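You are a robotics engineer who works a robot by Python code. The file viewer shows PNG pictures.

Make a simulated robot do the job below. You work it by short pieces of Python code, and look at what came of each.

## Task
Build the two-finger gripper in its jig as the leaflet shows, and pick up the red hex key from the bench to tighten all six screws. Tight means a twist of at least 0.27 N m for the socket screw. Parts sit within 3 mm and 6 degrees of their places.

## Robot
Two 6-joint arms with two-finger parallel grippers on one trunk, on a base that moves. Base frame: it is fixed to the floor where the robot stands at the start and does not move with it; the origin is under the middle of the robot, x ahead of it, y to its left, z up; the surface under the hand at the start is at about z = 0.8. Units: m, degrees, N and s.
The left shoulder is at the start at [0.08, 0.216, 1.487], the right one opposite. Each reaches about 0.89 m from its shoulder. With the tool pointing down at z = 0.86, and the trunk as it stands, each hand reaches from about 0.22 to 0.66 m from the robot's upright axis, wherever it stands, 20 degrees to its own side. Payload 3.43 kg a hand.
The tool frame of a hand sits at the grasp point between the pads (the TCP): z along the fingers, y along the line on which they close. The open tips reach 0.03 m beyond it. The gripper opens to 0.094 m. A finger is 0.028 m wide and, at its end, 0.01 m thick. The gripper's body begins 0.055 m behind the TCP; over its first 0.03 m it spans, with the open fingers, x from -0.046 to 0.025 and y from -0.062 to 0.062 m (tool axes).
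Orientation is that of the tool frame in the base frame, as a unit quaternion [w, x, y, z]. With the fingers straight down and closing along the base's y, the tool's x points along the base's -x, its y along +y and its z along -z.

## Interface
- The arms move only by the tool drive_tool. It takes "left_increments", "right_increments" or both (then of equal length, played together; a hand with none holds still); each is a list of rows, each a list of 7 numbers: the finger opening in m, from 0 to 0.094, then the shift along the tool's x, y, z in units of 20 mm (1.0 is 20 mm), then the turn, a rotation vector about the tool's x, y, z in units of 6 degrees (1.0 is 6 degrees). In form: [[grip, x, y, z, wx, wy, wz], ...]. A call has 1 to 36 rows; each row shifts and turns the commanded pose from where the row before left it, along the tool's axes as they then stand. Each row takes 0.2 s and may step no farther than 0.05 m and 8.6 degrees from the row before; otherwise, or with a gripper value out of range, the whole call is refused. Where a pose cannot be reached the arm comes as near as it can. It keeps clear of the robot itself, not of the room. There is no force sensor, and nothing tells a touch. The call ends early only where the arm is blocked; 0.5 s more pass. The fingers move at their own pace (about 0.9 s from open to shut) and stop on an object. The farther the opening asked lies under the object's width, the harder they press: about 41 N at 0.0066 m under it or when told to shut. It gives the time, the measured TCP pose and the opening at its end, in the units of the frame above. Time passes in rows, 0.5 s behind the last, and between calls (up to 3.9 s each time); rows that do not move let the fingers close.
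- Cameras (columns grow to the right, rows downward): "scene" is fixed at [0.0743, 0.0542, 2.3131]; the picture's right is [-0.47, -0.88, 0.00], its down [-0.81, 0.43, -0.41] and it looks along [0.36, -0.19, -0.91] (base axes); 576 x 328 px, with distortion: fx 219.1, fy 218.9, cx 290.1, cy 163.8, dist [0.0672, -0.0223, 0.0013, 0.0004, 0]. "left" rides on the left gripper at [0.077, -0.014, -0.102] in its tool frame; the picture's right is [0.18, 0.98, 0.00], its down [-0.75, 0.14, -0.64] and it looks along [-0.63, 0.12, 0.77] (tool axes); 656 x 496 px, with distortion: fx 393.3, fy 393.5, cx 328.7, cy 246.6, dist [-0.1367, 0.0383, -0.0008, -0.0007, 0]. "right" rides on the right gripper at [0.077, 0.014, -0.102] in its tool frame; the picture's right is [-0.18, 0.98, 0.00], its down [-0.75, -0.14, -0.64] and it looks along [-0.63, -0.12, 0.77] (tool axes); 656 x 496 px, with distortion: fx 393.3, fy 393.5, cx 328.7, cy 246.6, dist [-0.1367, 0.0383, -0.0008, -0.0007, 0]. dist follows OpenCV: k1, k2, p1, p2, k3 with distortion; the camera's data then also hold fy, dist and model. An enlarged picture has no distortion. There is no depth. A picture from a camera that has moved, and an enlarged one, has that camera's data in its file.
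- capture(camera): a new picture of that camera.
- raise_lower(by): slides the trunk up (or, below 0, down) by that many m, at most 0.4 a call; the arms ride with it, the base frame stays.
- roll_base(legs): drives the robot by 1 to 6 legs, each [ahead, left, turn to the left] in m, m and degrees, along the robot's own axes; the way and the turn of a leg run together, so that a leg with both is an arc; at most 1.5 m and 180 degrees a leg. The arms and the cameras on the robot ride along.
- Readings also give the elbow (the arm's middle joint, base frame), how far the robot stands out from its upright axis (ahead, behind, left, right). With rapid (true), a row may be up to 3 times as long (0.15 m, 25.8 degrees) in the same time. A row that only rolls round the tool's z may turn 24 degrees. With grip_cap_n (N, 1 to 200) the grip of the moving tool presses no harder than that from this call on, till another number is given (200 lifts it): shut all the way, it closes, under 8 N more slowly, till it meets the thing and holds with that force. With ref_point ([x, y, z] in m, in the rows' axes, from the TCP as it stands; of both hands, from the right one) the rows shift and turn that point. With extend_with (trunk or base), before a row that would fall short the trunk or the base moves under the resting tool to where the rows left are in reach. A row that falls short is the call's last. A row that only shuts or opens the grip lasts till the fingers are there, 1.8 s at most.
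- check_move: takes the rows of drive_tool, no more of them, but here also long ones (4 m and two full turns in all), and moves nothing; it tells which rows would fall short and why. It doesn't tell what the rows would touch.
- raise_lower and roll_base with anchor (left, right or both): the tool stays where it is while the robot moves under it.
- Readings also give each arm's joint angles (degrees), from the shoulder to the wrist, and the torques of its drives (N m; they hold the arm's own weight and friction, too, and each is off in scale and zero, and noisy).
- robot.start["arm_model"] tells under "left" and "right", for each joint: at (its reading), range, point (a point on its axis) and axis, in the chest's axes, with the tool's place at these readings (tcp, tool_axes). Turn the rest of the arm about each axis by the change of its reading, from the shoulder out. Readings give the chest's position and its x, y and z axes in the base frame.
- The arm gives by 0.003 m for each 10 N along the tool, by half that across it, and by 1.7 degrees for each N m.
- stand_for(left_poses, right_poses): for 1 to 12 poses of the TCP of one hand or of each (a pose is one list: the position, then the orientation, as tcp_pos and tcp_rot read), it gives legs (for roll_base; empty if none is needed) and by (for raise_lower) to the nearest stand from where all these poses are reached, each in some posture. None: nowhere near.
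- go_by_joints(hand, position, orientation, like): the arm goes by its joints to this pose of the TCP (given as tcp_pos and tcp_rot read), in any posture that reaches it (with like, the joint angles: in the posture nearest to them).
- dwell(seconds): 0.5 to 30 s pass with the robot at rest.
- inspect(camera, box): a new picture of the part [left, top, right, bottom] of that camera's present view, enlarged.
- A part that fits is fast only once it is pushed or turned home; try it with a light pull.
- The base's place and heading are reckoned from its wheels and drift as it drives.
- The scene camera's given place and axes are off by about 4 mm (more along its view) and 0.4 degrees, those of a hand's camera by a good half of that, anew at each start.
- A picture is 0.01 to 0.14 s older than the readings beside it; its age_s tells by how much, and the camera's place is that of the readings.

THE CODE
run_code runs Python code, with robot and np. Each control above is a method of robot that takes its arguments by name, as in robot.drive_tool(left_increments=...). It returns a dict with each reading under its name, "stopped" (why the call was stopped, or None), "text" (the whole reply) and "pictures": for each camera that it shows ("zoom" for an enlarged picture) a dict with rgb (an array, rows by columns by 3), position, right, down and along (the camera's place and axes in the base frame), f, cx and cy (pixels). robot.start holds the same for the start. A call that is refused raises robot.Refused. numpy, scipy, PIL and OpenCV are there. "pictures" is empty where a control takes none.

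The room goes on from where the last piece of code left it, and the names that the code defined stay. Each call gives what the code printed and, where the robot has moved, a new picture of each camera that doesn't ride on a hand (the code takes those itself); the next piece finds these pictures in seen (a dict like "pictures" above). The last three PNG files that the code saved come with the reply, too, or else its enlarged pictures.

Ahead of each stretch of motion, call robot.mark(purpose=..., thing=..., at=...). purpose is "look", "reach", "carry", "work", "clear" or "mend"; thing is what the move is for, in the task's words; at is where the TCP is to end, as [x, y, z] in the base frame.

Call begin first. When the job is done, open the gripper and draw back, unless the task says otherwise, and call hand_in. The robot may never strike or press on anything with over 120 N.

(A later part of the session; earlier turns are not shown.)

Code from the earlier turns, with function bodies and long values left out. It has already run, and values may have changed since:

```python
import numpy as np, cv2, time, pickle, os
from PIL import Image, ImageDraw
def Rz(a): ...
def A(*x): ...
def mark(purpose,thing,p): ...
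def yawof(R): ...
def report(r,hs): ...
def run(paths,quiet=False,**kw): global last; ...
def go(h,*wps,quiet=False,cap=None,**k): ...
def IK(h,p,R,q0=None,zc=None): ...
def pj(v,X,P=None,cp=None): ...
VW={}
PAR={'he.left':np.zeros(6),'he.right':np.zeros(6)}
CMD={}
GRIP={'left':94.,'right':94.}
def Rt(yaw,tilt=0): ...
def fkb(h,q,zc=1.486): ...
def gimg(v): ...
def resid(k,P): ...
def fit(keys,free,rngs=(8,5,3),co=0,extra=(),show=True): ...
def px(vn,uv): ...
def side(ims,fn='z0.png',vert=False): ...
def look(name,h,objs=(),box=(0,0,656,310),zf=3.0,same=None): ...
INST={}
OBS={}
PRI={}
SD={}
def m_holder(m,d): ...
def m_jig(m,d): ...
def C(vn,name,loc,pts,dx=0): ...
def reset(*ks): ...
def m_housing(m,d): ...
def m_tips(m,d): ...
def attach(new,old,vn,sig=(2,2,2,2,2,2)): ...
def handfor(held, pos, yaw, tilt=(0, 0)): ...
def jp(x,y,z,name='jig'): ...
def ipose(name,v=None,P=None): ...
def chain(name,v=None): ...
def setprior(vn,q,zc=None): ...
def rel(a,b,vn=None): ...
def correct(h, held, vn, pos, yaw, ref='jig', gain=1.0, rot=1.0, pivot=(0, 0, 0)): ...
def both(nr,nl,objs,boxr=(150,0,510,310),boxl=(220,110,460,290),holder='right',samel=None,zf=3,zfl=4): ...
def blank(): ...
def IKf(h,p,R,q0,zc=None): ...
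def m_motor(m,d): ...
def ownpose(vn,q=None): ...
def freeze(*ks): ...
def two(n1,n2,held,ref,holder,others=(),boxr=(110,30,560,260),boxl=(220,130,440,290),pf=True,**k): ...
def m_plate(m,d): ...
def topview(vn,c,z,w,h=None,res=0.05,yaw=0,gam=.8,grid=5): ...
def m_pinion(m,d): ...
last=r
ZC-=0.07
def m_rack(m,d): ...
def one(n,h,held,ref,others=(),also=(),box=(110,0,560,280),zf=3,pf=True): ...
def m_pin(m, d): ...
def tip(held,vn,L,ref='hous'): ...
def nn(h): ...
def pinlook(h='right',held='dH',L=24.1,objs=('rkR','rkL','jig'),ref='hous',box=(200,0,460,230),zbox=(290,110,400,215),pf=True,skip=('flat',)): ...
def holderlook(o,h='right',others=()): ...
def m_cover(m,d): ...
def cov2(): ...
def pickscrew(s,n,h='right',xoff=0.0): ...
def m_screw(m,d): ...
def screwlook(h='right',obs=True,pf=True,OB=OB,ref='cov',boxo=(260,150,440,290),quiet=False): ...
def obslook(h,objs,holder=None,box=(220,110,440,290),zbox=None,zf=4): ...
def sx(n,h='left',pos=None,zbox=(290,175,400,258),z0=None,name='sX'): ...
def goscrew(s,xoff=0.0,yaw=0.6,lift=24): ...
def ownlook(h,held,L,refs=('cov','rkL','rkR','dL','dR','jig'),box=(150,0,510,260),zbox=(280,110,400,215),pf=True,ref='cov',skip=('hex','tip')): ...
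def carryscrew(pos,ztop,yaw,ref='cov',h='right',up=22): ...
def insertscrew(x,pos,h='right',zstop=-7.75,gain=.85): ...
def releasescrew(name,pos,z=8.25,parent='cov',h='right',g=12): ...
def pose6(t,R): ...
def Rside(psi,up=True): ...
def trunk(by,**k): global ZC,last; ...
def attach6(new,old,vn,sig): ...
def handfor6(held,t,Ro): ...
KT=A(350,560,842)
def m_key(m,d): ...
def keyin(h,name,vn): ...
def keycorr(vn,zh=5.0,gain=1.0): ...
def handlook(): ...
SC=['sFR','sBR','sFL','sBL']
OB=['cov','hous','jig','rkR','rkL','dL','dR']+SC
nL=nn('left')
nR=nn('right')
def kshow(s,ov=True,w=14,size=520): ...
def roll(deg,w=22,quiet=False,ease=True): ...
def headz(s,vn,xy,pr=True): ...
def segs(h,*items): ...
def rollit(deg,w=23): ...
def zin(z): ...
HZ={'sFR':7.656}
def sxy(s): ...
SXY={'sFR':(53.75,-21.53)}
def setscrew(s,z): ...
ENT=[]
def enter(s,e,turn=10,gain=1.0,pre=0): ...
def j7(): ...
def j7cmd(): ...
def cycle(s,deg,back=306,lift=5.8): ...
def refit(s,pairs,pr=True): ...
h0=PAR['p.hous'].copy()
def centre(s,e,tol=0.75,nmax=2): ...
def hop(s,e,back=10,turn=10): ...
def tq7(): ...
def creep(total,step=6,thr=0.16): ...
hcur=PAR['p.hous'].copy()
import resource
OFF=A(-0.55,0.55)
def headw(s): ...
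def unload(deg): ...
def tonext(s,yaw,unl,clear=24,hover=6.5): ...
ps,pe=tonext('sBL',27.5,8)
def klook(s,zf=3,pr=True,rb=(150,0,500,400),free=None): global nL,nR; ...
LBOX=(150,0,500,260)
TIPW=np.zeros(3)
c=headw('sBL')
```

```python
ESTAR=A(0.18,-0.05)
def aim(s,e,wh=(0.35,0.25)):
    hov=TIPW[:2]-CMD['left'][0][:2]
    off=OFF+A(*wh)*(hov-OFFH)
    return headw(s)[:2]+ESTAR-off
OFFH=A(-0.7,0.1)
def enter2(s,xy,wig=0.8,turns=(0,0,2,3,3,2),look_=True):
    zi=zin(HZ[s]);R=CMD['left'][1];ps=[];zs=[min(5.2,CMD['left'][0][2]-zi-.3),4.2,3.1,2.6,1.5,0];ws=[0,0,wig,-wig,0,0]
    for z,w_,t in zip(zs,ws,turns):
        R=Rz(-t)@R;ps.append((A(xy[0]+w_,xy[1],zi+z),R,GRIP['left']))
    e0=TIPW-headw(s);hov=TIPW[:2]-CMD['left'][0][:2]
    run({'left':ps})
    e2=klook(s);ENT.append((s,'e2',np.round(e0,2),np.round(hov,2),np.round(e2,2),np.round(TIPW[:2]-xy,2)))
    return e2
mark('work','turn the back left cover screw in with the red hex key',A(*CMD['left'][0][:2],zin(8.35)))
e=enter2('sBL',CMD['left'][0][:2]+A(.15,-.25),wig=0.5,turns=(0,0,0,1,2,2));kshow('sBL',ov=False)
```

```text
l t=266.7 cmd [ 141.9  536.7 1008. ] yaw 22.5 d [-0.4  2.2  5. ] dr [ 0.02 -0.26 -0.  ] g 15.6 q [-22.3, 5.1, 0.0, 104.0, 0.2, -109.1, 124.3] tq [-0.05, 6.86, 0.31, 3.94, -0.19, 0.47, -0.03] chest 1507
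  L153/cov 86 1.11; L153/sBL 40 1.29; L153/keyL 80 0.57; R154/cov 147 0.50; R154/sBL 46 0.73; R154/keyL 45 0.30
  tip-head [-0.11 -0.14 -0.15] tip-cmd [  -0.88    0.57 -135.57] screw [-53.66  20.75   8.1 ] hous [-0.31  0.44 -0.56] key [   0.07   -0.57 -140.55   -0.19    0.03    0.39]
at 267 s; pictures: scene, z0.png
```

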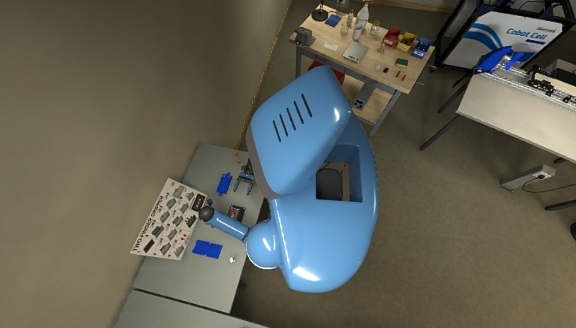

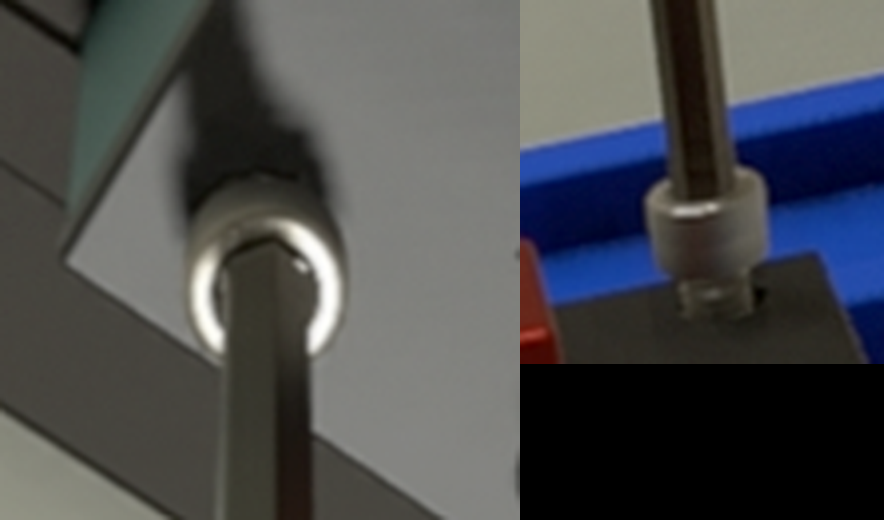

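```python
TURN={'sBL':5}
def dzL(): return fkb('left',last['left_joint angles'],ZC)[0][2]-CMD['left'][0][2]
roll(15,w=7.5,ease=False);TURN['sBL']+=15;print(dzL())
e=klook('sBL');kshow('sBL',ov=False)
```

```text
l t=267.6 cmd [ 141.9  536.7 1008. ] yaw 7.5 d [-0.7  2.   1.9] dr [ 0.25 -0.27 -0.08] g 15.6 q [-22.3, 4.7, 0.0, 104.1, 0.2, -108.4, 109.2] tq [0.6, 8.52, 0.1, 4.67, -0.23, -0.18, -0.07] chest 1507
2.405311286307665
  L155/cov 74 1.00; L155/sBL 41 0.85; L155/keyL 80 0.56; R156/cov 147 0.52; R156/sBL 47 0.55; R156/keyL 46 0.49
  tip-head [ 0.03 -0.14 -2.18] tip-cmd [  -0.71    0.51 -137.67] screw [-53.67  20.88   8.02] hous [-0.23  0.31 -0.49] key [   0.09   -0.61 -140.55   -0.21    0.01    0.32]
at 268 s; pictures: scene, z0.png
```

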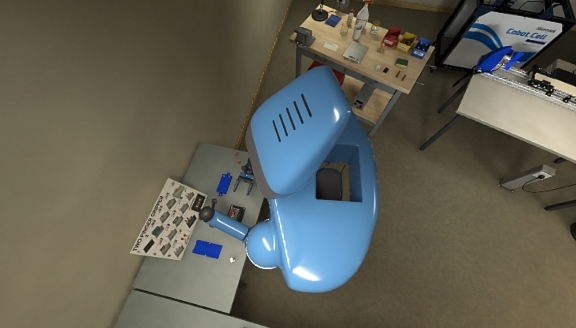

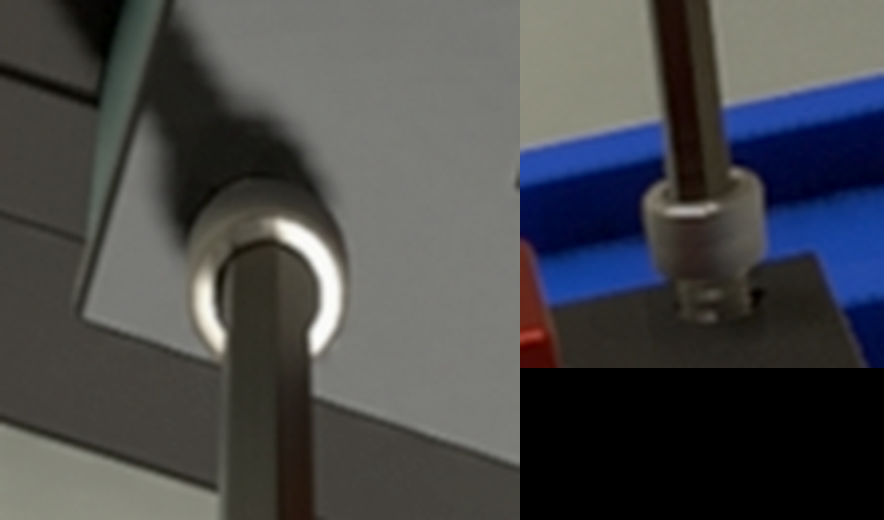

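```python
Z0={'sBL':np.mean([headz('sBL',n,SXY['sBL']) for n in('R150','R152','R154')])}
ZS={}
def hz(s): return 8.35-TURN[s]*0.8/360
def stroke(s,back=307,lift=5.8,jend=-166):
    deg=j7cmd()-jend;TURN[s]+=deg;HZ[s]=hz(s)
    p=CMD['left'][0].copy();p[2]=zin(HZ[s])+lift
    run({'left':segs('left',rollit(deg),dict(p=p,n=2,ease=False),rollit(-back))})
    setscrew(s,Z0[s]-TURN[s]*.8/360);PRI['p.'+s][1][2]=.3;e=klook(s);z=headz(s,nR,SXY[s],pr=False)
    ZS.setdefault(s,[]).append(z+TURN[s]*.8/360-Z0[s]);print('  turned %.0f head z seen %.2f lag %.2f'%(TURN[s],z,ZS[s][-1]))
    TURN[s]-=back-300
    return e
def reenter(s,e):
    assert np.linalg.norm(e[:2])<2.2
    xy=aim(s,e);e=enter2(s,xy);TURN[s]+=10
    if e[2]>-1.5 and np.linalg.norm(e[:2]-ESTAR)<0.45:
        roll(6,w=6,ease=False);TURN[s]+=6;e=klook(s)
        if e[2]>-1.5: e=hop(s,e-A(*ESTAR,0),back=16);TURN[s]-=6
    elif e[2]>-1.5: e=hop(s,e-A(*ESTAR,0))
    if e[2]>-1.5: e=hop(s,e-A(*ESTAR,0))
    assert e[2]<-1.5,'not in'
    return e
for i in range(2):
    e=stroke('sBL');assert abs(ZS['sBL'][-1])<.25 and abs(tq7())<.2
    e=reenter('sBL',e)
kshow('sBL',ov=False);print(ENT[-4:])
```

```text
R150 [-53.6    20.694   8.255] res 0.39
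R152 [-53.6    20.715   8.246] res 0.47
R154 [-53.6    20.653   8.131] res 0.51
l t=274.4 cmd [ 141.9  536.7 1013.2] yaw 39.1 d [-1.2  0.8  1.7] dr [-0.1  -0.24  0.11] g 15.6 q [-22.4, 5.0, 0.0, 104.4, 0.3, -109.4, 141.0] tq [0.09, 9.99, 0.19, 6.95, -0.04, -0.11, -0.02] chest 1507
  L157/cov 82 0.32; L157/sBL 41 1.92; L157/keyL 90 0.69; R158/cov 148 0.49; R158/sBL 49 0.38; R158/keyL 44 0.35
  tip-head [ 0.01 -0.49  2.73] tip-cmd [  -0.54    0.01 -138.32] screw [-53.47  20.74   7.61] hous [-0.25  0.29 -0.5 ] key [  -0.34   -0.5  -140.55   -0.16    0.17    0.31]
  turned 295 head z seen 7.59 lag 0.04
l t=275.8 cmd [ 142.1  536.7 1007.4] yaw 29.1 d [-0.2  1.   2.4] dr [ 0.11 -0.35 -0.12] g 15.6 q [-22.3, 4.8, 0.0, 103.9, 0.3, -108.5, 130.7] tq [0.07, 9.97, 0.15, 5.75, -0.08, 0.1, -0.06] chest 1507
  L159/cov 88 1.07; L159/sBL 41 1.64; L159/keyL 81 0.65; R160/cov 148 0.52; R160/sBL 46 0.30; R160/keyL 46 0.36
  tip-head [-0.03 -0.25 -1.46] tip-cmd [  -0.92    0.24 -136.78] screw [-53.72  20.81   7.53] hous [-0.2   0.17 -0.46] key [  -0.4    -0.38 -140.55   -0.12    0.19    0.26]
l t=276.3 cmd [ 142.1  536.7 1007.4] yaw 23.1 d [-0.1  1.1  2.3] dr [ 0.18 -0.29 -0.24] g 15.6 q [-22.4, 4.8, 0.0, 103.9, 0.3, -108.5, 124.8] tq [0.17, 9.89, 0.49, 5.37, -0.11, 0.04, 0.0] chest 1507
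  L161/cov 86 1.32; L161/sBL 41 1.52; L161/keyL 81 0.70; R162/cov 148 0.48; R162/sBL 46 0.33; R162/keyL 46 0.28
  tip-head [-0.07 -0.23 -1.98] tip-cmd [  -1.01    0.24 -137.26] screw [-53.72  20.77   7.57] hous [-0.25  0.21 -0.44] key [  -0.32   -0.34 -140.55   -0.1     0.2     0.24]
l t=283.4 cmd [ 142.1  536.7 1012.5] yaw 39.1 d [0.9 0.9 1.5] dr [-0.03 -0.32 -0.12] g 15.6 q [-22.4, 4.9, 0.0, 104.4, 0.4, -109.2, 140.8] tq [0.33, 11.48, 0.18, 7.12, -0.06, -0.08, -0.05] chest 1507
  L163/cov 83 0.41; L163/sBL 40 1.90; L163/keyL 91 0.79; R164/cov 148 0.56; R164/sBL 45 0.43; R164/keyL 44 0.34
  tip-head [ 0.85 -0.32  2.6 ] tip-cmd [   0.07    0.17 -138.4 ] screw [-53.54  20.65   6.98] hous [-0.29  0.32 -0.47] key [  -0.36   -0.39 -140.55   -0.09    0.19    0.41]
  turned 595 head z seen 6.91 lag 0.02
l t=284.9 cmd [ 141.7  536.5 1006.7] yaw 29.1 d [-1.2  1.3  4.3] dr [-0.05 -0.32  0.11] g 15.6 q [-22.3, 4.8, 0.0, 103.7, 0.3, -108.4, 130.9] tq [-0.18, 9.4, 0.68, 6.19, -0.02, -0.07, -0.07] chest 1506
  L165/cov 85 0.96; L165/sBL 40 1.65; L165/keyL 80 0.66; R166/cov 146 0.59; R166/sBL 44 0.34; R166/keyL 46 0.38
  tip-head [-0.11 -0.28 -1.63] tip-cmd [  -0.88    0.35 -136.96] screw [-53.7   20.84   6.85] hous [-0.42  0.18 -0.43] key [  -0.42   -0.39 -140.55   -0.11    0.2     0.33]
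[('sFR', 'hop', array([0.27, 1.05, 0.1 ]), array([-0.13, -0.1 , -2.93])), ('sBL', 'e2', array([0.03, 0.21, 2.88]), array([-0.6 ,  0.59]), array([-0.11, -0.14, -0.15]), array([-0.88,  0.57])), ('sBL', 'e2', array([ 0.01, -0.49,  2.73]), array([-0.54,  0.01]), array([-0.03, -0.25, -1.46]), array([-0.92,  0.24])), ('sBL', 'e2', array([ 0.85, -0.32,  2.6 ]), array([0.07, 0.17]), array([-0.11, -0.28, -1.63]), array([-0.88,  0.35]))]
at 285 s; pictures: scene, z0.png
```

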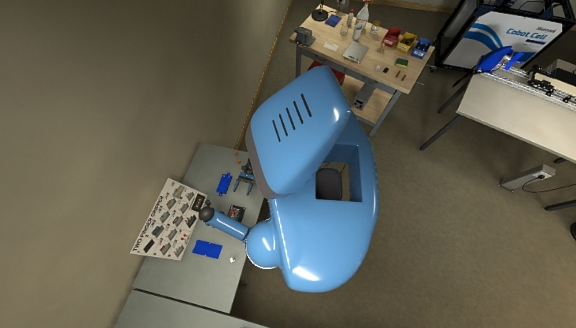

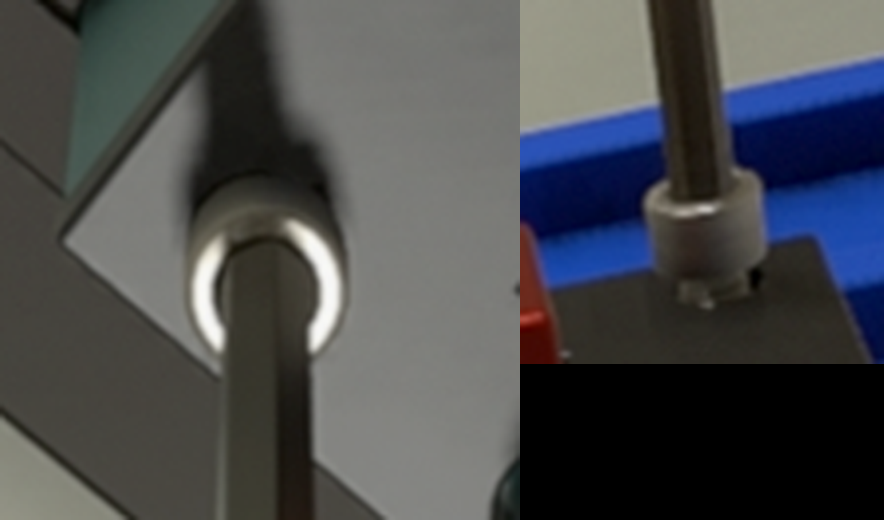

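```python
INZ=-0.9
def reenter(s,e):
    assert np.linalg.norm(e[:2])<2.2
    xy=aim(s,e);e=enter2(s,xy);TURN[s]+=10
    if e[2]>INZ and np.linalg.norm(e[:2]-ESTAR)<0.45:
        roll(6,w=6,ease=False);TURN[s]+=6;e=klook(s)
        if e[2]>INZ: e=hop(s,e-A(*ESTAR,0),back=16);TURN[s]-=6
    elif e[2]>INZ: e=hop(s,e-A(*ESTAR,0))
    if e[2]>INZ: e=hop(s,e-A(*ESTAR,0))
    assert e[2]<INZ,'not in'
    mark('work','turn the screw in with the red hex key',CMD['left'][0])
    return e
ESTAR=A(0,-0.2);OFF=A(-0.85,0.35);OFFH=A(-0.4,0.1)
for i in range(2):
    e=stroke('sBL');assert abs(ZS['sBL'][-1])<.25 and abs(tq7())<.2
    e=reenter('sBL',e)
kshow('sBL',ov=False);print(TURN,ZS)
```

```text
l t=291.8 cmd [ 141.7  536.5 1011.8] yaw 39.1 d [-0.5  2.9  0.8] dr [ 0.06 -0.25  0.11] g 15.6 q [-22.4, 5.0, 0.0, 104.2, 0.2, -109.1, 140.9] tq [0.33, 11.17, 0.0, 7.29, -0.07, -0.13, -0.01] chest 1506
  L167/cov 82 0.41; L167/sBL 40 2.13; L167/keyL 92 0.79; R168/cov 146 0.57; R168/sBL 43 0.31; R168/keyL 44 0.30
  tip-head [0.21 0.1  2.8 ] tip-cmd [  -0.41    0.75 -138.2 ] screw [-53.6   20.7    6.31] hous [-0.37  0.34 -0.45] key [  -0.32   -0.42 -140.55   -0.11    0.16    0.39]
  turned 895 head z seen 6.29 lag 0.07
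l t=293.2 cmd [ 142.   536.5 1006. ] yaw 29.1 d [-1.4  1.9  3. ] dr [ 0.04 -0.25  0.11] g 15.6 q [-22.3, 4.8, 0.0, 103.6, 0.3, -108.3, 130.9] tq [-0.24, 9.96, 0.46, 5.43, -0.07, -0.01, -0.01] chest 1506
  L169/cov 84 1.04; L169/sBL 40 1.80; L169/keyL 81 0.74; R170/cov 146 0.61; R170/sBL 41 0.31; R170/keyL 47 0.37
  tip-head [-0.09 -0.19 -1.64] tip-cmd [  -1.06    0.38 -136.92] screw [-53.71  20.76   6.22] hous [-0.36  0.17 -0.41] key [  -0.38   -0.35 -140.55   -0.1     0.19    0.31]
l t=300.3 cmd [ 142.   536.5 1011.2] yaw 39.1 d [-0.   2.1  0.9] dr [-0.09 -0.07 -0.01] g 15.6 q [-22.4, 4.9, 0.0, 104.2, 0.2, -109.1, 140.8] tq [0.38, 11.29, 0.29, 7.2, -0.1, -0.08, -0.04] chest 1506
  L171/cov 83 0.42; L171/sBL 39 1.59; L171/keyL 91 0.70; R172/cov 144 0.58; R172/sBL 44 0.37; R172/keyL 45 0.33
  tip-head [ 0.09 -0.7   3.06] tip-cmd [  -0.75   -0.02 -137.98] screw [-53.49  20.68   5.59] hous [-0.46  0.33 -0.43] key [  -0.42   -0.4  -140.55   -0.1     0.23    0.38]
  turned 1195 head z seen 5.49 lag -0.06
l t=301.8 cmd [ 142.1  536.7 1005.4] yaw 29.1 d [-0.8  1.5  2.4] dr [ 0.01 -0.41  0.11] g 15.6 q [-22.3, 4.8, 0.0, 103.5, 0.3, -108.2, 131.0] tq [-0.13, 8.91, 0.03, 5.47, -0.15, 0.11, 0.0] chest 1507
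  L173/cov 82 1.03; L173/sBL 41 1.98; L173/keyL 80 0.65; R174/cov 144 0.63; R174/sBL 40 0.39; R174/keyL 48 0.32
  tip-head [-0.18 -0.19 -1.62] tip-cmd [  -1.31    0.28 -136.87] screw [-53.67  20.72   5.58] hous [-0.43  0.25 -0.42] key [  -0.47   -0.35 -140.55   -0.09    0.21    0.32]
{'sBL': np.float64(1198.4)} {'sBL': [np.float64(0.04033262269182991), np.float64(0.019486938384586594), np.float64(0.06802248396364874), np.float64(-0.061788641109737696)]}
at 302 s; pictures: scene, z0.png
```

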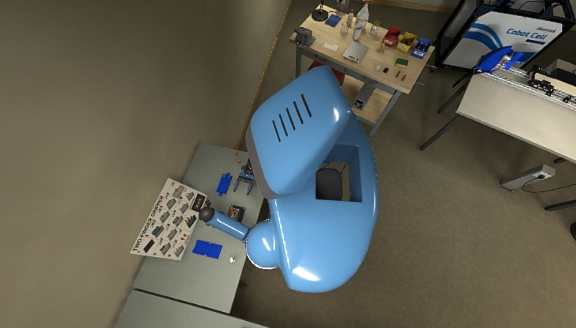

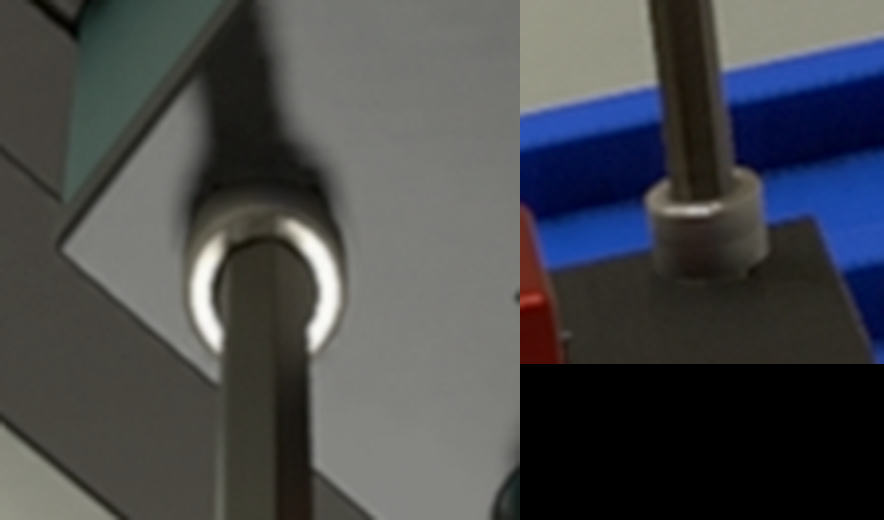

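```python
def twist():
    return j7()-j7cmd()
def snug(s,upto,steps=((1410,10),(1500,5)),thr=0.14,aimT=0.55):
    if upto>TURN[s]: roll(upto-TURN[s],quiet=True);TURN[s]=upto
    out=[(round(TURN[s]),tq7(),round(twist(),1))]
    while abs(tq7())<aimT-0.08 and j7cmd()>-166:
        st=[b for a,b in steps if TURN[s]<a][0] if TURN[s]<steps[-1][0] else 5
        if abs(tq7())>thr: st=min(st,max(1.5,(aimT-abs(tq7()))*KT))
        go('left',dict(turn=[0,0,-st],w=24),ease=False,quiet=True);TURN[s]+=st
        out.append((round(TURN[s],1),tq7(),round(twist(),1),round(1000*last['left_gripper_width'],1),last['t']))
        if last['stopped']: break
    print(out)
KT=8
mark('work','tighten the back left cover screw with the red hex key',CMD['left'][0])
snug('sBL',1370)
report(last,['left'])
```

```text
[(1370, 0.0, np.float64(-0.1)), (1380, 0.03, np.float64(0.0), 15.6, 304.7), (1390, -0.03, np.float64(-0.2), 15.6, 305.3), (1400, -0.01, np.float64(-0.1), 15.6, 305.8), (1410, -0.03, np.float64(0.0), 15.6, 306.4), (1415, -0.14, np.float64(0.0), 15.6, 307.0), (1420, -0.21, np.float64(0.0), 15.6, 307.6), (1422.7, -0.24, np.float64(0.5), 15.6, 308.0), (1425.2, -0.28, np.float64(0.4), 15.6, 308.4), (1427.4, -0.29, np.float64(0.3), 15.6, 308.8), (1429.4, -0.29, np.float64(0.5), 15.6, 309.2), (1431.5, -0.39, np.float64(0.7), 15.6, 309.6), (1433.0, -0.42, np.float64(0.4), 15.6, 310.1), (1434.5, -0.4, np.float64(0.6), 15.6, 310.5), (1436.0, -0.48, np.float64(0.8), 15.6, 310.9)]
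l t=310.9 cmd [ 142.1  536.7 1005.4] yaw 151.5 d [-0.3  2.6  2.2] dr [-0.09 -0.24  1.05] g 15.6 q [-22.4, 5.0, 0.0, 103.2, 0.2, -108.3, -105.8] tq [-0.05, 9.94, -0.03, 5.52, 0.03, 0.0, -0.48] chest 1507
at 311 s; pictures: scene
```

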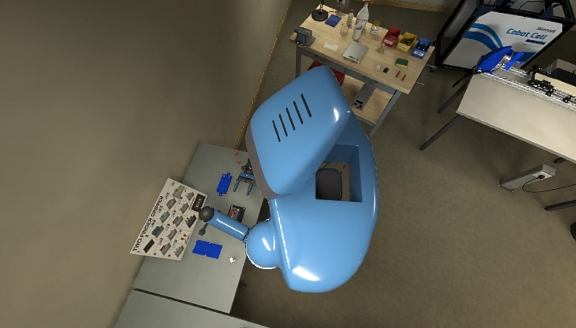

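```python
go('left',dict(turn=[0,0,-6],w=24),ease=False);TURN['sBL']+=6;print(twist())
TQ={'sFR':(0.98,1.8),'sBL':(abs(tq7()),twist())}
setscrew('sBL',5.05);print(headz('sBL',nR,SXY['sBL']))
c=headw('sFL');topview('L173',c[:2],c[2],12,12,res=0.025,gam=0.8,grid=50).save('z1.png')
ims=[]
for vn in('L151','L157','L163','L171','L109','L111'):
    uv=pj(VW[vn],c)[0];print(vn,np.round(uv),VW[vn]['ok'].shape)
    ims.append(topview(vn,c[:2],c[2],11,11,res=0.04,gam=0.8,grid=50))
side(ims,'z1.png')
```

```text
l t=311.4 cmd [ 142.1  536.7 1005.4] yaw 145.5 d [-0.4  2.6  2.2] dr [-0.21 -0.24  0.97] g 15.6 q [-22.4, 5.0, 0.0, 103.3, 0.2, -108.4, -111.8] tq [0.04, 10.36, 0.37, 6.59, 0.06, 0.04, -0.47] chest 1507
0.7999999999999972
R174 [-53.6    20.626   5.62 ] res 0.40
5.620262614674663
L151 [754. 415.] (842, 1151)
L157 [721. 444.] (842, 1151)
L163 [719. 448.] (842, 1151)
L171 [722. 446.] (842, 1151)
L109 [350. 985.] (1218, 2177)
L111 [447. 648.] (852, 1154)
at 311 s; pictures: scene, z1.png
```

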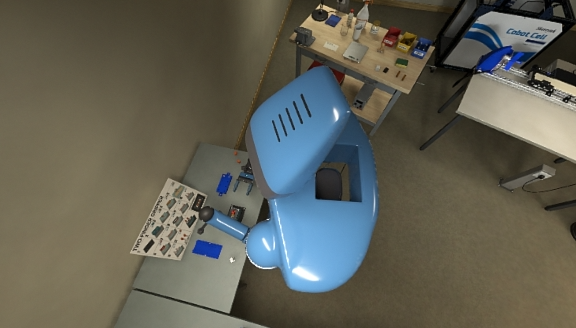

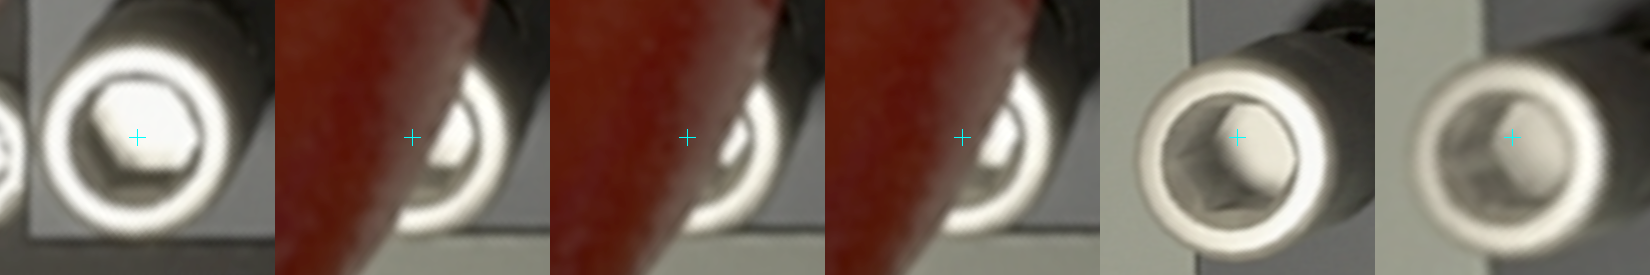

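```python
go('left',dict(turn=[0,0,-5],w=24),ease=False);TURN['sBL']+=5;print(TURN,twist())
e=klook('sBL');headz('sBL',nR,SXY['sBL']);kshow('sBL',ov=False)
```

```text
l t=312.0 cmd [ 142.1  536.7 1005.4] yaw 140.5 d [-2.3  0.7  3.7] dr [-0.11 -0.35  1.41] g 16.4 q [-22.2, 4.9, 0.0, 103.3, 0.3, -108.2, -116.5] tq [0.08, 9.18, 0.1, 6.24, 0.03, -0.05, -0.94] chest 1507
{'sBL': 1447.02} 1.0999999999999943
  L175/cov 51 1.07; L175/sBL 40 0.85; L175/keyL 71 0.77; R176/cov 137 0.51; R176/sBL 41 0.33; R176/keyL 46 0.25
  tip-head [ 0.38 -0.33 -3.24] tip-cmd [  -0.33    0.43 -138.96] screw [-53.42  20.66   5.1 ] hous [-0.34  0.39 -0.64] key [  -0.36   -0.23 -140.55   -0.06    0.21    0.69]
R176 [-53.6    20.576   5.029] res 0.31
at 312 s; pictures: scene, z0.png
```

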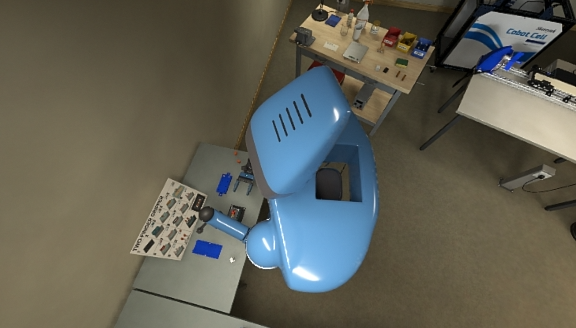

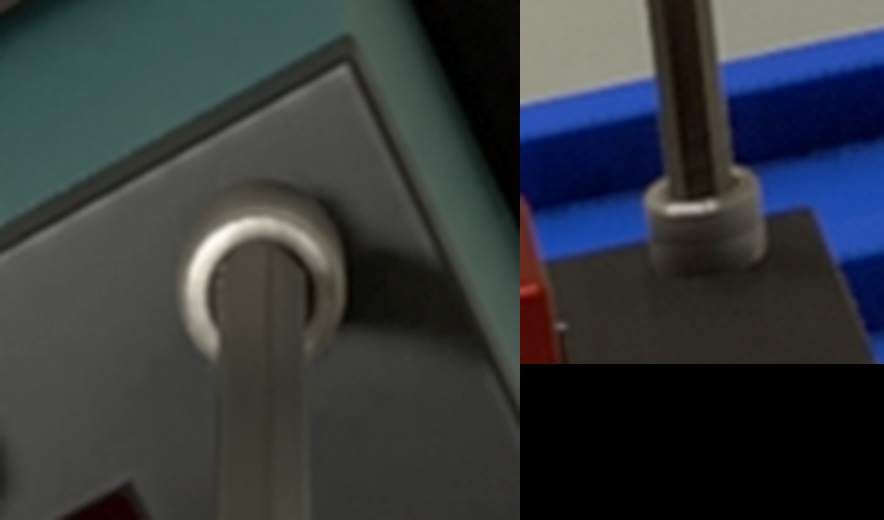

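```python
TQ['sBL']=(0.94,1.4);setscrew('sBL',5.05)
OFF=A(-0.8,0.45)
ps,pe=tonext('sFL',61,8)
mark('carry','red hex key to the front left cover screw',pe)
run({'left':ps},rapid=True)
PRI['p.sFL']=(PAR['p.sFL'].copy(),A(.4,.4,.3,1,1,0))
e=klook('sFL');kshow('sFL',ov=True)
c=headw('sFL');topview(nL,c[:2],c[2],12,12,res=0.025,gam=0.8,grid=50).save('z1.png')
Z0['sFL']=np.mean([headz('sFL',n,SXY['sFL']) for n in('R172','R176',nR)])
```

```text
goal q [ -24.1   -1.3    0.   111.7   -0.  -110.5  164.4]
turn 272.5199999999999 271.0
l t=316.0 cmd [ 142.2  494.9 1014.5] yaw 61.0 d [0.3 1.7 0.7] dr [ 0.02 -0.16 -0.16] g 15.6 q [-23.8, -1.2, 0.0, 111.9, 0.2, -110.5, 164.1] tq [0.24, 8.76, 0.12, 6.63, -0.04, 0.06, 0.02] chest 1507
  L177/cov 77 1.41; L177/sFL 39 1.38; L177/keyL 91 0.78; R178/cov 135 0.57; R178/sFL 50 0.62; R178/keyL 48 0.27
  tip-head [0.41 0.64 3.03] tip-cmd [  -0.45    0.72 -138.88] screw [-53.58 -21.63   8.07] hous [-0.3   0.38 -0.49] key [   0.16   -0.42 -140.55   -0.11   -0.08    0.64]
R172 [-53.5   -21.55    8.091] res 0.40
R176 [-53.5   -21.534   8.167] res 0.41
R178 [-53.5   -21.506   8.158] res 0.38
at 316 s; pictures: scene, z0.png, z1.png
```

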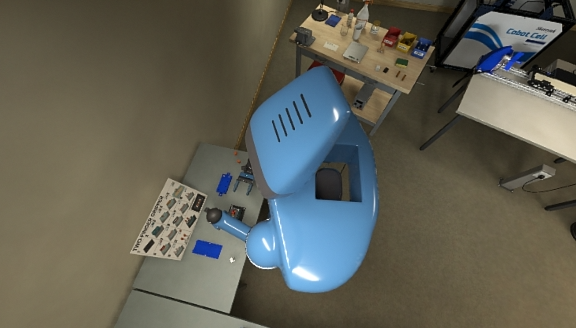

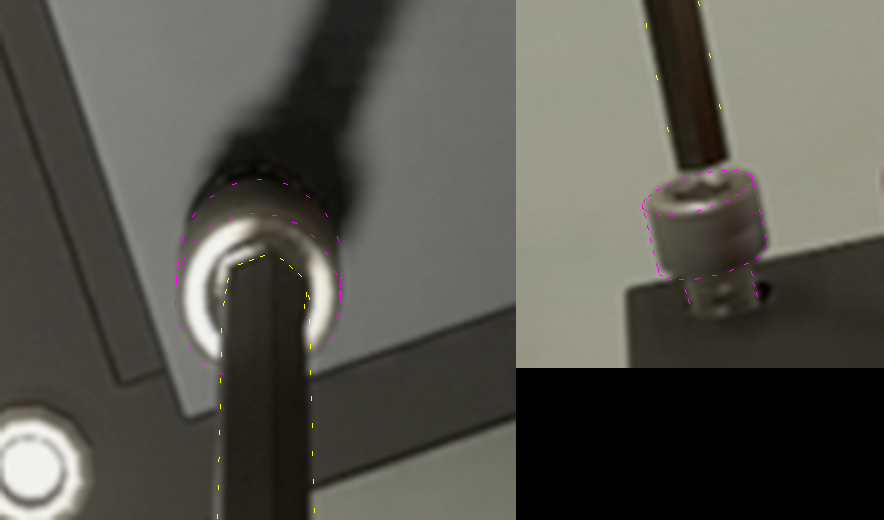

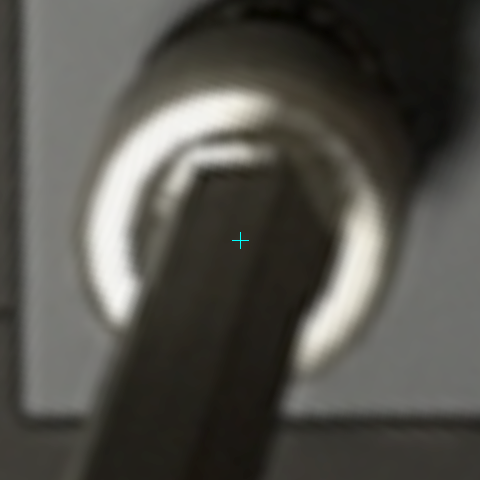

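```python
mark('work','turn the front left cover screw in with the red hex key',A(*CMD['left'][0][:2],zin(8.35)))
e=enter2('sFL',CMD['left'][0][:2]+A(-.3,-.55),wig=0.7,turns=(0,0,1,3,4,4));TURN['sFL']=11;print(dzL());kshow('sFL',ov=False)
```

```text
l t=317.7 cmd [ 141.9  494.3 1008. ] yaw 49.0 d [0.1 1.1 2.9] dr [ 0.16 -0.32 -0.28] g 15.6 q [-23.8, -1.6, 0.0, 111.4, 0.3, -109.5, 151.9] tq [0.51, 8.03, -0.13, 5.66, 0.05, -0.11, -0.06] chest 1507
  L179/cov 71 1.30; L179/sFL 41 1.83; L179/keyL 77 0.71; R180/cov 135 0.59; R180/sFL 47 0.49; R180/keyL 50 0.42
  tip-head [ 0.1  -0.01 -1.35] tip-cmd [  -0.49    0.69 -136.86] screw [-53.58 -21.54   7.95] hous [-0.33  0.39 -0.46] key [   0.09   -0.41 -140.55   -0.09   -0.05    0.57]
2.6972881691956445
at 318 s; pictures: scene, z0.png
```

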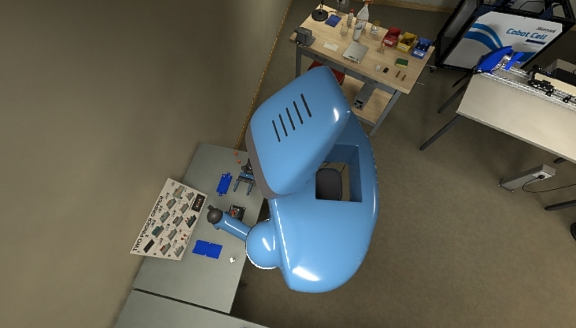

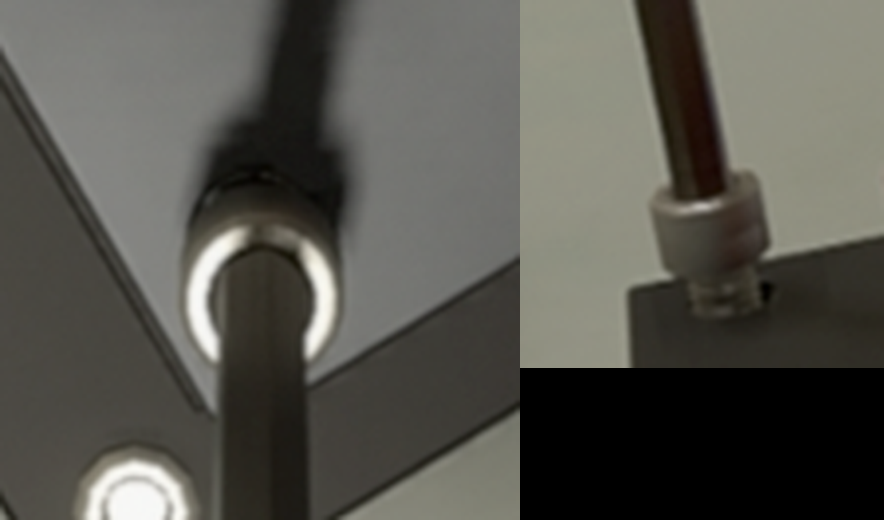

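```python
ESTAR=A(0.05,-0.1);OFF=A(-0.7,0.45);OFFH=A(-0.4,0.15)
for i in range(4):
    e=stroke('sFL');assert abs(ZS['sFL'][-1])<.25 and abs(tq7())<.2
    e=reenter('sFL',e)
kshow('sFL',ov=False);print(TURN,ZS['sFL'])
```

```text
l t=324.9 cmd [ 141.9  494.3 1013.1] yaw 37.6 d [-0.5  1.8  0.7] dr [ 0.2  -0.43  0.  ] g 15.6 q [-23.8, -1.5, 0.0, 111.9, 0.4, -110.2, 140.8] tq [-0.05, 8.41, 0.34, 6.63, -0.06, 0.03, 0.04] chest 1507
  L181/cov 62 1.42; L181/sFL 41 1.25; L181/keyL 87 0.71; R182/cov 134 0.62; R182/sFL 47 0.35; R182/keyL 49 0.11
  tip-head [ 0.63 -0.41  2.29] tip-cmd [   0.04    0.22 -138.72] screw [-53.55 -21.58   7.52] hous [-0.36  0.34 -0.48] key [   0.15   -0.35 -140.55   -0.08   -0.08    0.46]
  turned 329 head z seen 7.49 lag 0.08
l t=326.4 cmd [ 141.9  494.4 1007.3] yaw 27.6 d [0.4 2.3 6.4] dr [ 0.1  -0.35  0.01] g 15.6 q [-23.7, -1.3, 0.0, 111.5, 0.5, -110.0, 130.7] tq [0.5, 4.76, 0.51, 3.82, -0.1, 0.2, -0.1] chest 1506
  L183/cov 60 1.04; L183/sFL 40 1.49; L183/keyL 81 0.99; R184/cov 134 0.56; R184/sFL 45 0.35; R184/keyL 50 0.26
  tip-head [ 1.19 -0.58  0.5 ] tip-cmd [   0.16   -0.01 -134.84] screw [-53.9  -21.65   7.4 ] hous [-0.42  0.37 -0.53] key [   0.13   -0.41 -140.55   -0.1    -0.07    0.43]
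l t=328.4 cmd [ 140.8  494.9 1007.3] yaw 27.6 d [0.  1.1 6.9] dr [0.09 0.06 0.12] g 15.6 q [-23.8, -1.2, 0.0, 111.4, -0.1, -110.1, 130.7] tq [-0.27, 5.77, 0.28, 3.28, -0.01, 0.32, -0.03] chest 1506
  L185/cov 58 0.94; L185/sFL 38 1.22; L185/keyL 78 0.84; R186/cov 134 0.56; R186/sFL 46 0.32; R186/keyL 50 0.21
  tip-head [-1.16 -0.04  0.51] tip-cmd [  -1.1     0.1  -134.88] screw [-53.96 -21.55   7.34] hous [-0.41  0.31 -0.53] key [   0.14   -0.47 -140.55   -0.12   -0.08    0.46]
l t=330.5 cmd [ 142.   494.8 1007.3] yaw 27.6 d [-0.6  2.1  5.5] dr [ 0.23 -0.54 -0.24] g 15.6 q [-23.5, -1.4, 0.0, 111.5, 0.6, -109.9, 130.5] tq [0.54, 5.25, 0.1, 4.01, -0.14, 0.26, 0.03] chest 1506
  L187/cov 59 1.09; L187/sFL 40 1.30; L187/keyL 81 0.94; R188/cov 134 0.56; R188/sFL 43 0.37; R188/keyL 50 0.20
  tip-head [ 1.2  -0.21  0.34] tip-cmd [   0.04    0.13 -135.11] screw [-53.96 -21.5    7.28] hous [-0.4   0.39 -0.55] key [   0.15   -0.57 -140.55   -0.16   -0.08    0.42]
Traceback (most recent call last):
  File "code148", line 4, in <module>
    e=reenter('sFL',e)
  File "code142", line 10, in reenter
    assert e[2]<INZ,'not in'
           ^^^^^^^^
AssertionError: not in
at 330 s; pictures: scene, 1573_zoom.png, 1574_zoom.png, 1575_zoom.png
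```

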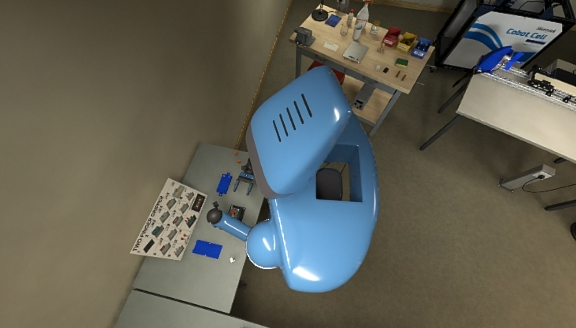

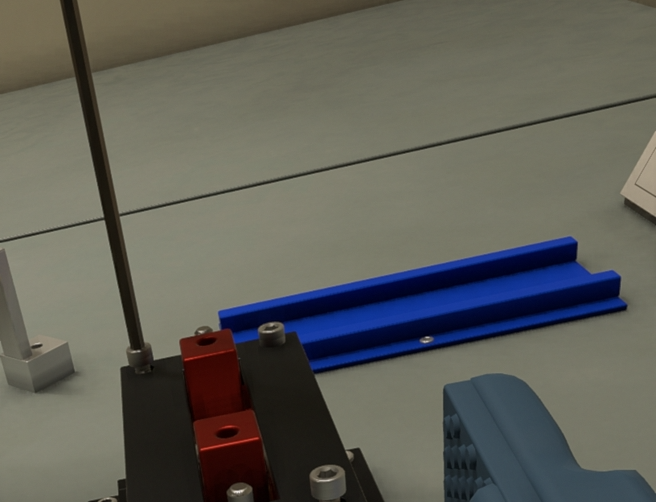

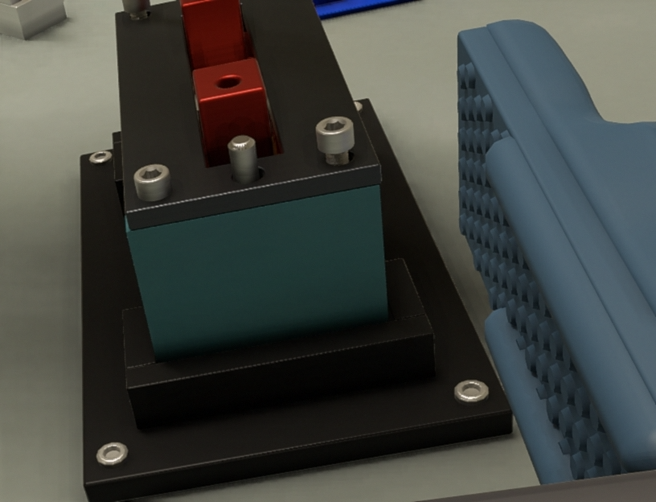

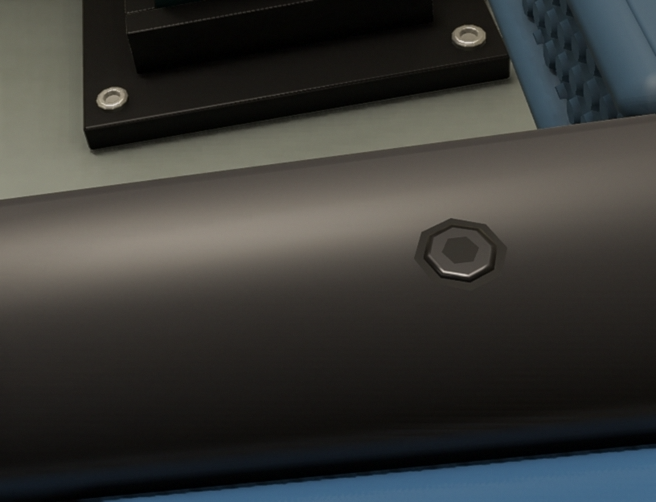

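```python
_hop=hop
def hop(s,e,back=10,turn=10,gain=0.55):
    p=CMD['left'][0]+A(-e[0],-e[1],0)*gain;zi=zin(HZ[s])
    its=[dict(p=A(p[0],p[1],zi+5.6),turn=[0,0,back],w=8,n=2,ease=False),dict(p=A(p[0],p[1],zi+4.8),n=1,ease=False),dict(p=A(p[0],p[1],zi),n=3,ease=False)]
    if turn: its.append(dict(turn=[0,0,-turn],w=5,ease=False))
    mark('mend','red hex key into the screw socket',A(p[0],p[1],zi))
    run({'left':segs('left',*its)})
    e2=klook(s);ENT.append((s,'hop',np.round(e,2),np.round(e2,2)))
    return e2
setscrew('sFL',7.45)
e=hop('sFL',A(1.15,-.15,0));kshow('sFL',ov=False)
```

```text
l t=332.4 cmd [ 141.3  494.9 1007.3] yaw 27.6 d [-0.2  2.1  5.5] dr [0.25 0.04 0.23] g 15.6 q [-23.9, -1.3, 0.0, 111.5, -0.1, -110.0, 130.8] tq [-0.23, 5.9, 0.3, 3.51, 0.03, 0.08, -0.02] chest 1506
  L189/cov 58 1.24; L189/sFL 41 1.18; L189/keyL 80 0.86; R190/cov 134 0.56; R190/sFL 45 0.53; R190/keyL 50 0.22
  tip-head [-0.39 -0.31  0.66] tip-cmd [  -0.88    0.02 -134.73] screw [-53.92 -21.43   7.34] hous [-0.41  0.39 -0.55] key [   0.19   -0.75 -140.55   -0.24   -0.09    0.45]
at 332 s; pictures: scene, z0.png
```

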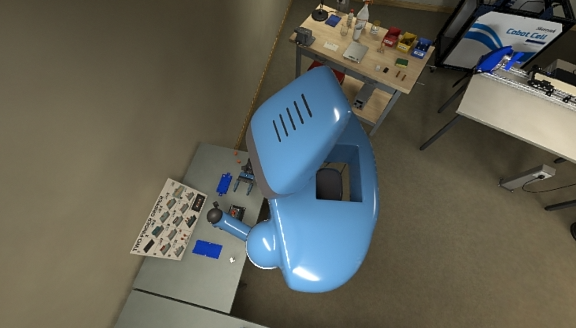

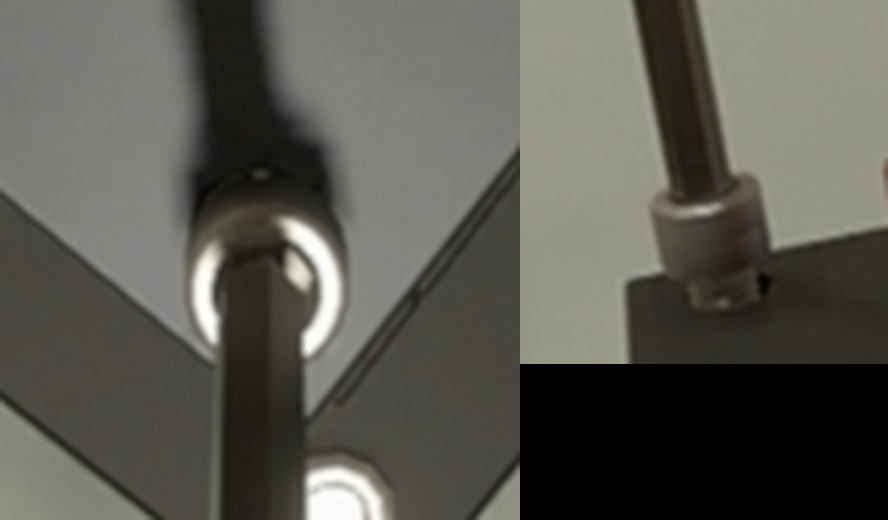

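```python
def slide(s,d,k=2.2,end=0.5):
    p0=CMD['left'][0].copy();R=CMD['left'][1];zi=zin(HZ[s]);d=A(d[0],d[1],0);b=A(p0[0],p0[1],zi)
    ps=[]
    for f,z,t in((0.5,2.2,3),(1,2.4,3),(1,2.0,1),(0.7,1.0,-3),(end/k,0,-4)):
        R=Rz(t)@R;ps.append((b+d*k*f+A(0,0,z),R,GRIP['left']))
    mark('mend','red hex key into the screw socket',ps[-1][0])
    run({'left':ps});e2=klook(s);ENT.append((s,'slide',np.round(d,2),np.round(e2,2)));return e2
e=slide('sFL',A(.6,.2));kshow('sFL',ov=False)
```

```text
l t=333.9 cmd [ 141.6  495.  1007.3] yaw 27.6 d [-0.3  2.2  5.5] dr [ 0.09  0.07 -0.12] g 15.6 q [-23.9, -1.3, 0.0, 111.4, -0.1, -110.1, 130.7] tq [0.12, 5.16, 0.01, 4.1, -0.05, 0.42, -0.03] chest 1506
  L191/cov 58 1.44; L191/sFL 41 1.34; L191/keyL 80 0.80; R192/cov 134 0.56; R192/sFL 45 0.52; R192/keyL 50 0.19
  tip-head [-0.28 -0.18  0.63] tip-cmd [  -1.02    0.06 -134.77] screw [-53.87 -21.43   7.34] hous [-0.41  0.41 -0.54] key [   0.18   -0.62 -140.55   -0.18   -0.09    0.49]
at 334 s; pictures: scene, z0.png
```

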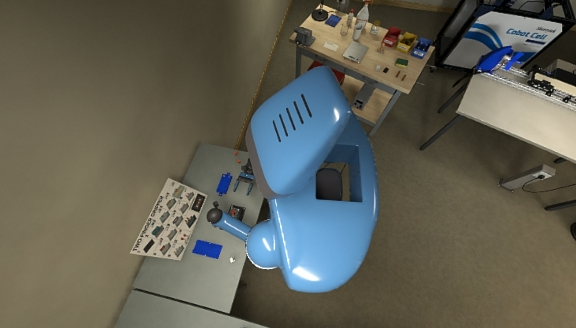

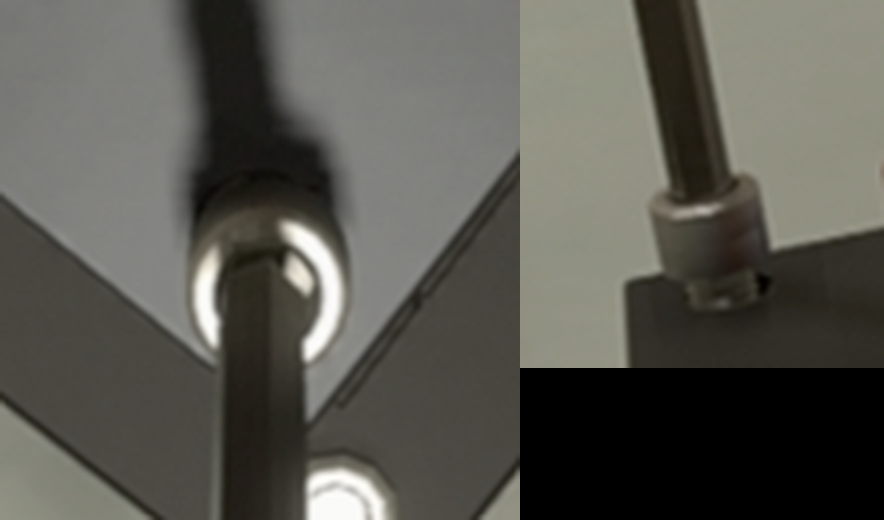

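```python
c=headw('sFL');ims=[]
for vn in('L181','L183','L185','L187','L189','L191'):
    ims.append(topview(vn,c[:2],c[2],10,10,res=0.022,gam=0.7,grid=50))
a=Image.new('RGB',(ims[0].width*3,ims[0].height*2))
for i,im in enumerate(ims): a.paste(im,(i%3*ims[0].width,i//3*ims[0].height))
a.save('z0.png')
```

```text
at 334 s; pictures: z0.png
```

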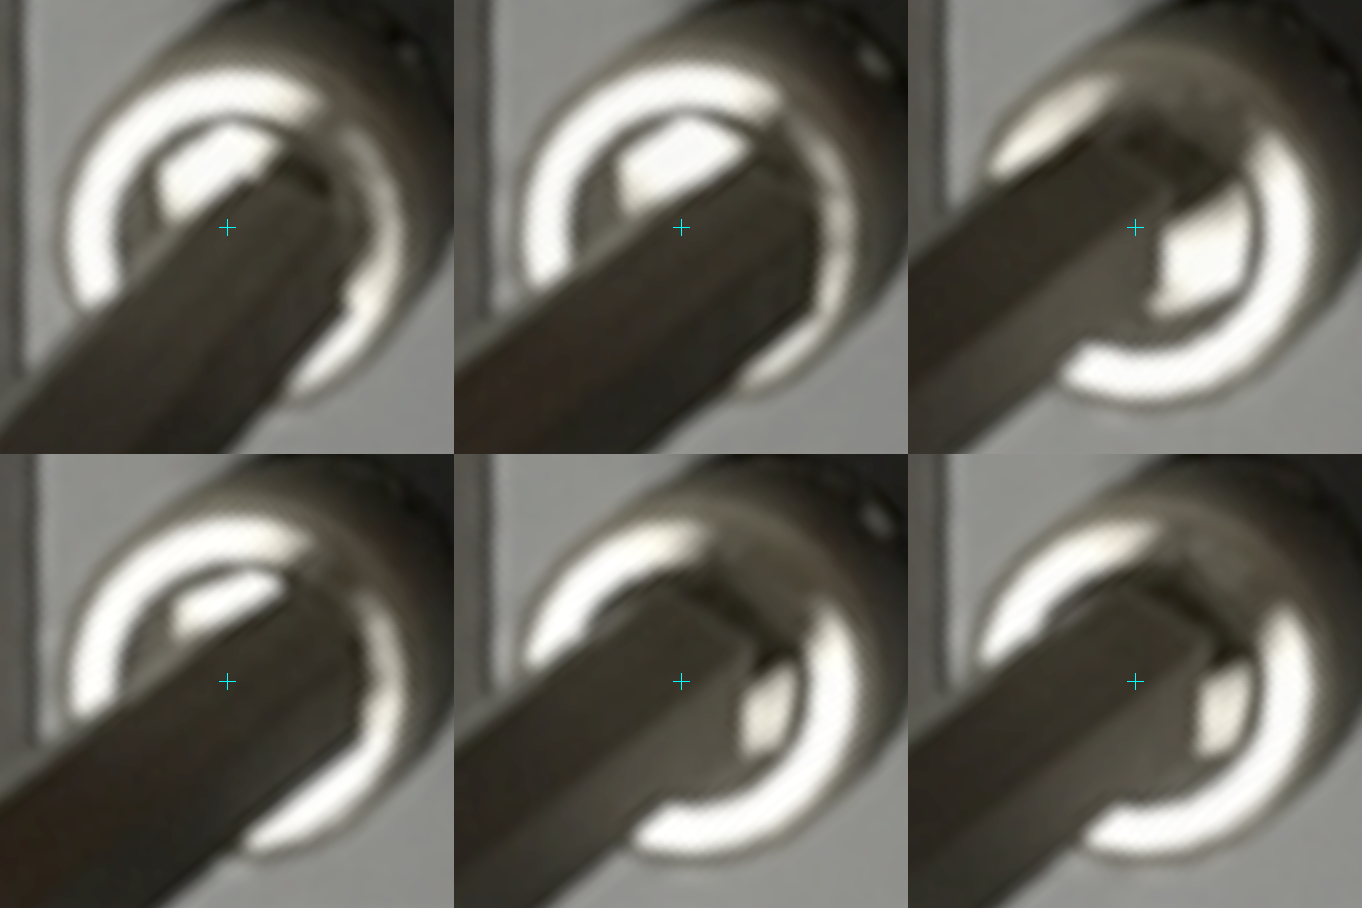

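```python
def approach_rows(xy,z,R,amp=1.4):
    g=GRIP['left']
    return [(A(xy[0]-amp,xy[1],z),R,g),(A(xy[0]-amp/2,xy[1],z),R,g),(A(xy[0],xy[1],z),R,g)]
zi=zin(HZ['sFL']);p0=CMD['left'][0];R=CMD['left'][1];g=GRIP['left']
xy=A(140.85,495.05)
ps=[(A(p0[0]-.3,p0[1],zi+3.5),R,g),(A(p0[0]-1.2,p0[1],zi+5.6),R,g)]+approach_rows(xy,zi+5.6,R)
mark('mend','red hex key into the front left cover screw',ps[-1][0])
run({'left':ps});setscrew('sFL',7.45)
e=klook('sFL');kshow('sFL',ov=True)
c=headw('sFL');topview(nL,c[:2],c[2],10,10,res=0.022,gam=0.7,grid=50).save('z1.png')
```

```text
l t=335.0 cmd [ 140.8  495.  1012.9] yaw 27.6 d [-0.2  1.8  1.6] dr [ 0.16 -0.03 -0.12] g 15.6 q [-23.7, -1.4, 0.0, 111.7, 0.0, -110.2, 130.5] tq [0.06, 9.16, 0.1, 6.76, -0.09, 0.02, 0.03] chest 1506
  L193/cov 56 1.37; L193/sFL 41 1.23; L193/keyL 90 0.70; R194/cov 135 0.58; R194/sFL 47 0.58; R194/keyL 49 0.20
  tip-head [-1.45 -0.21  1.63] tip-cmd [  -1.29   -0.04 -139.4 ] screw [-53.8  -21.41   7.32] hous [-0.35  0.37 -0.55] key [   0.23   -0.61 -140.55   -0.17   -0.11    0.48]
at 335 s; pictures: scene, z0.png, z1.png
```

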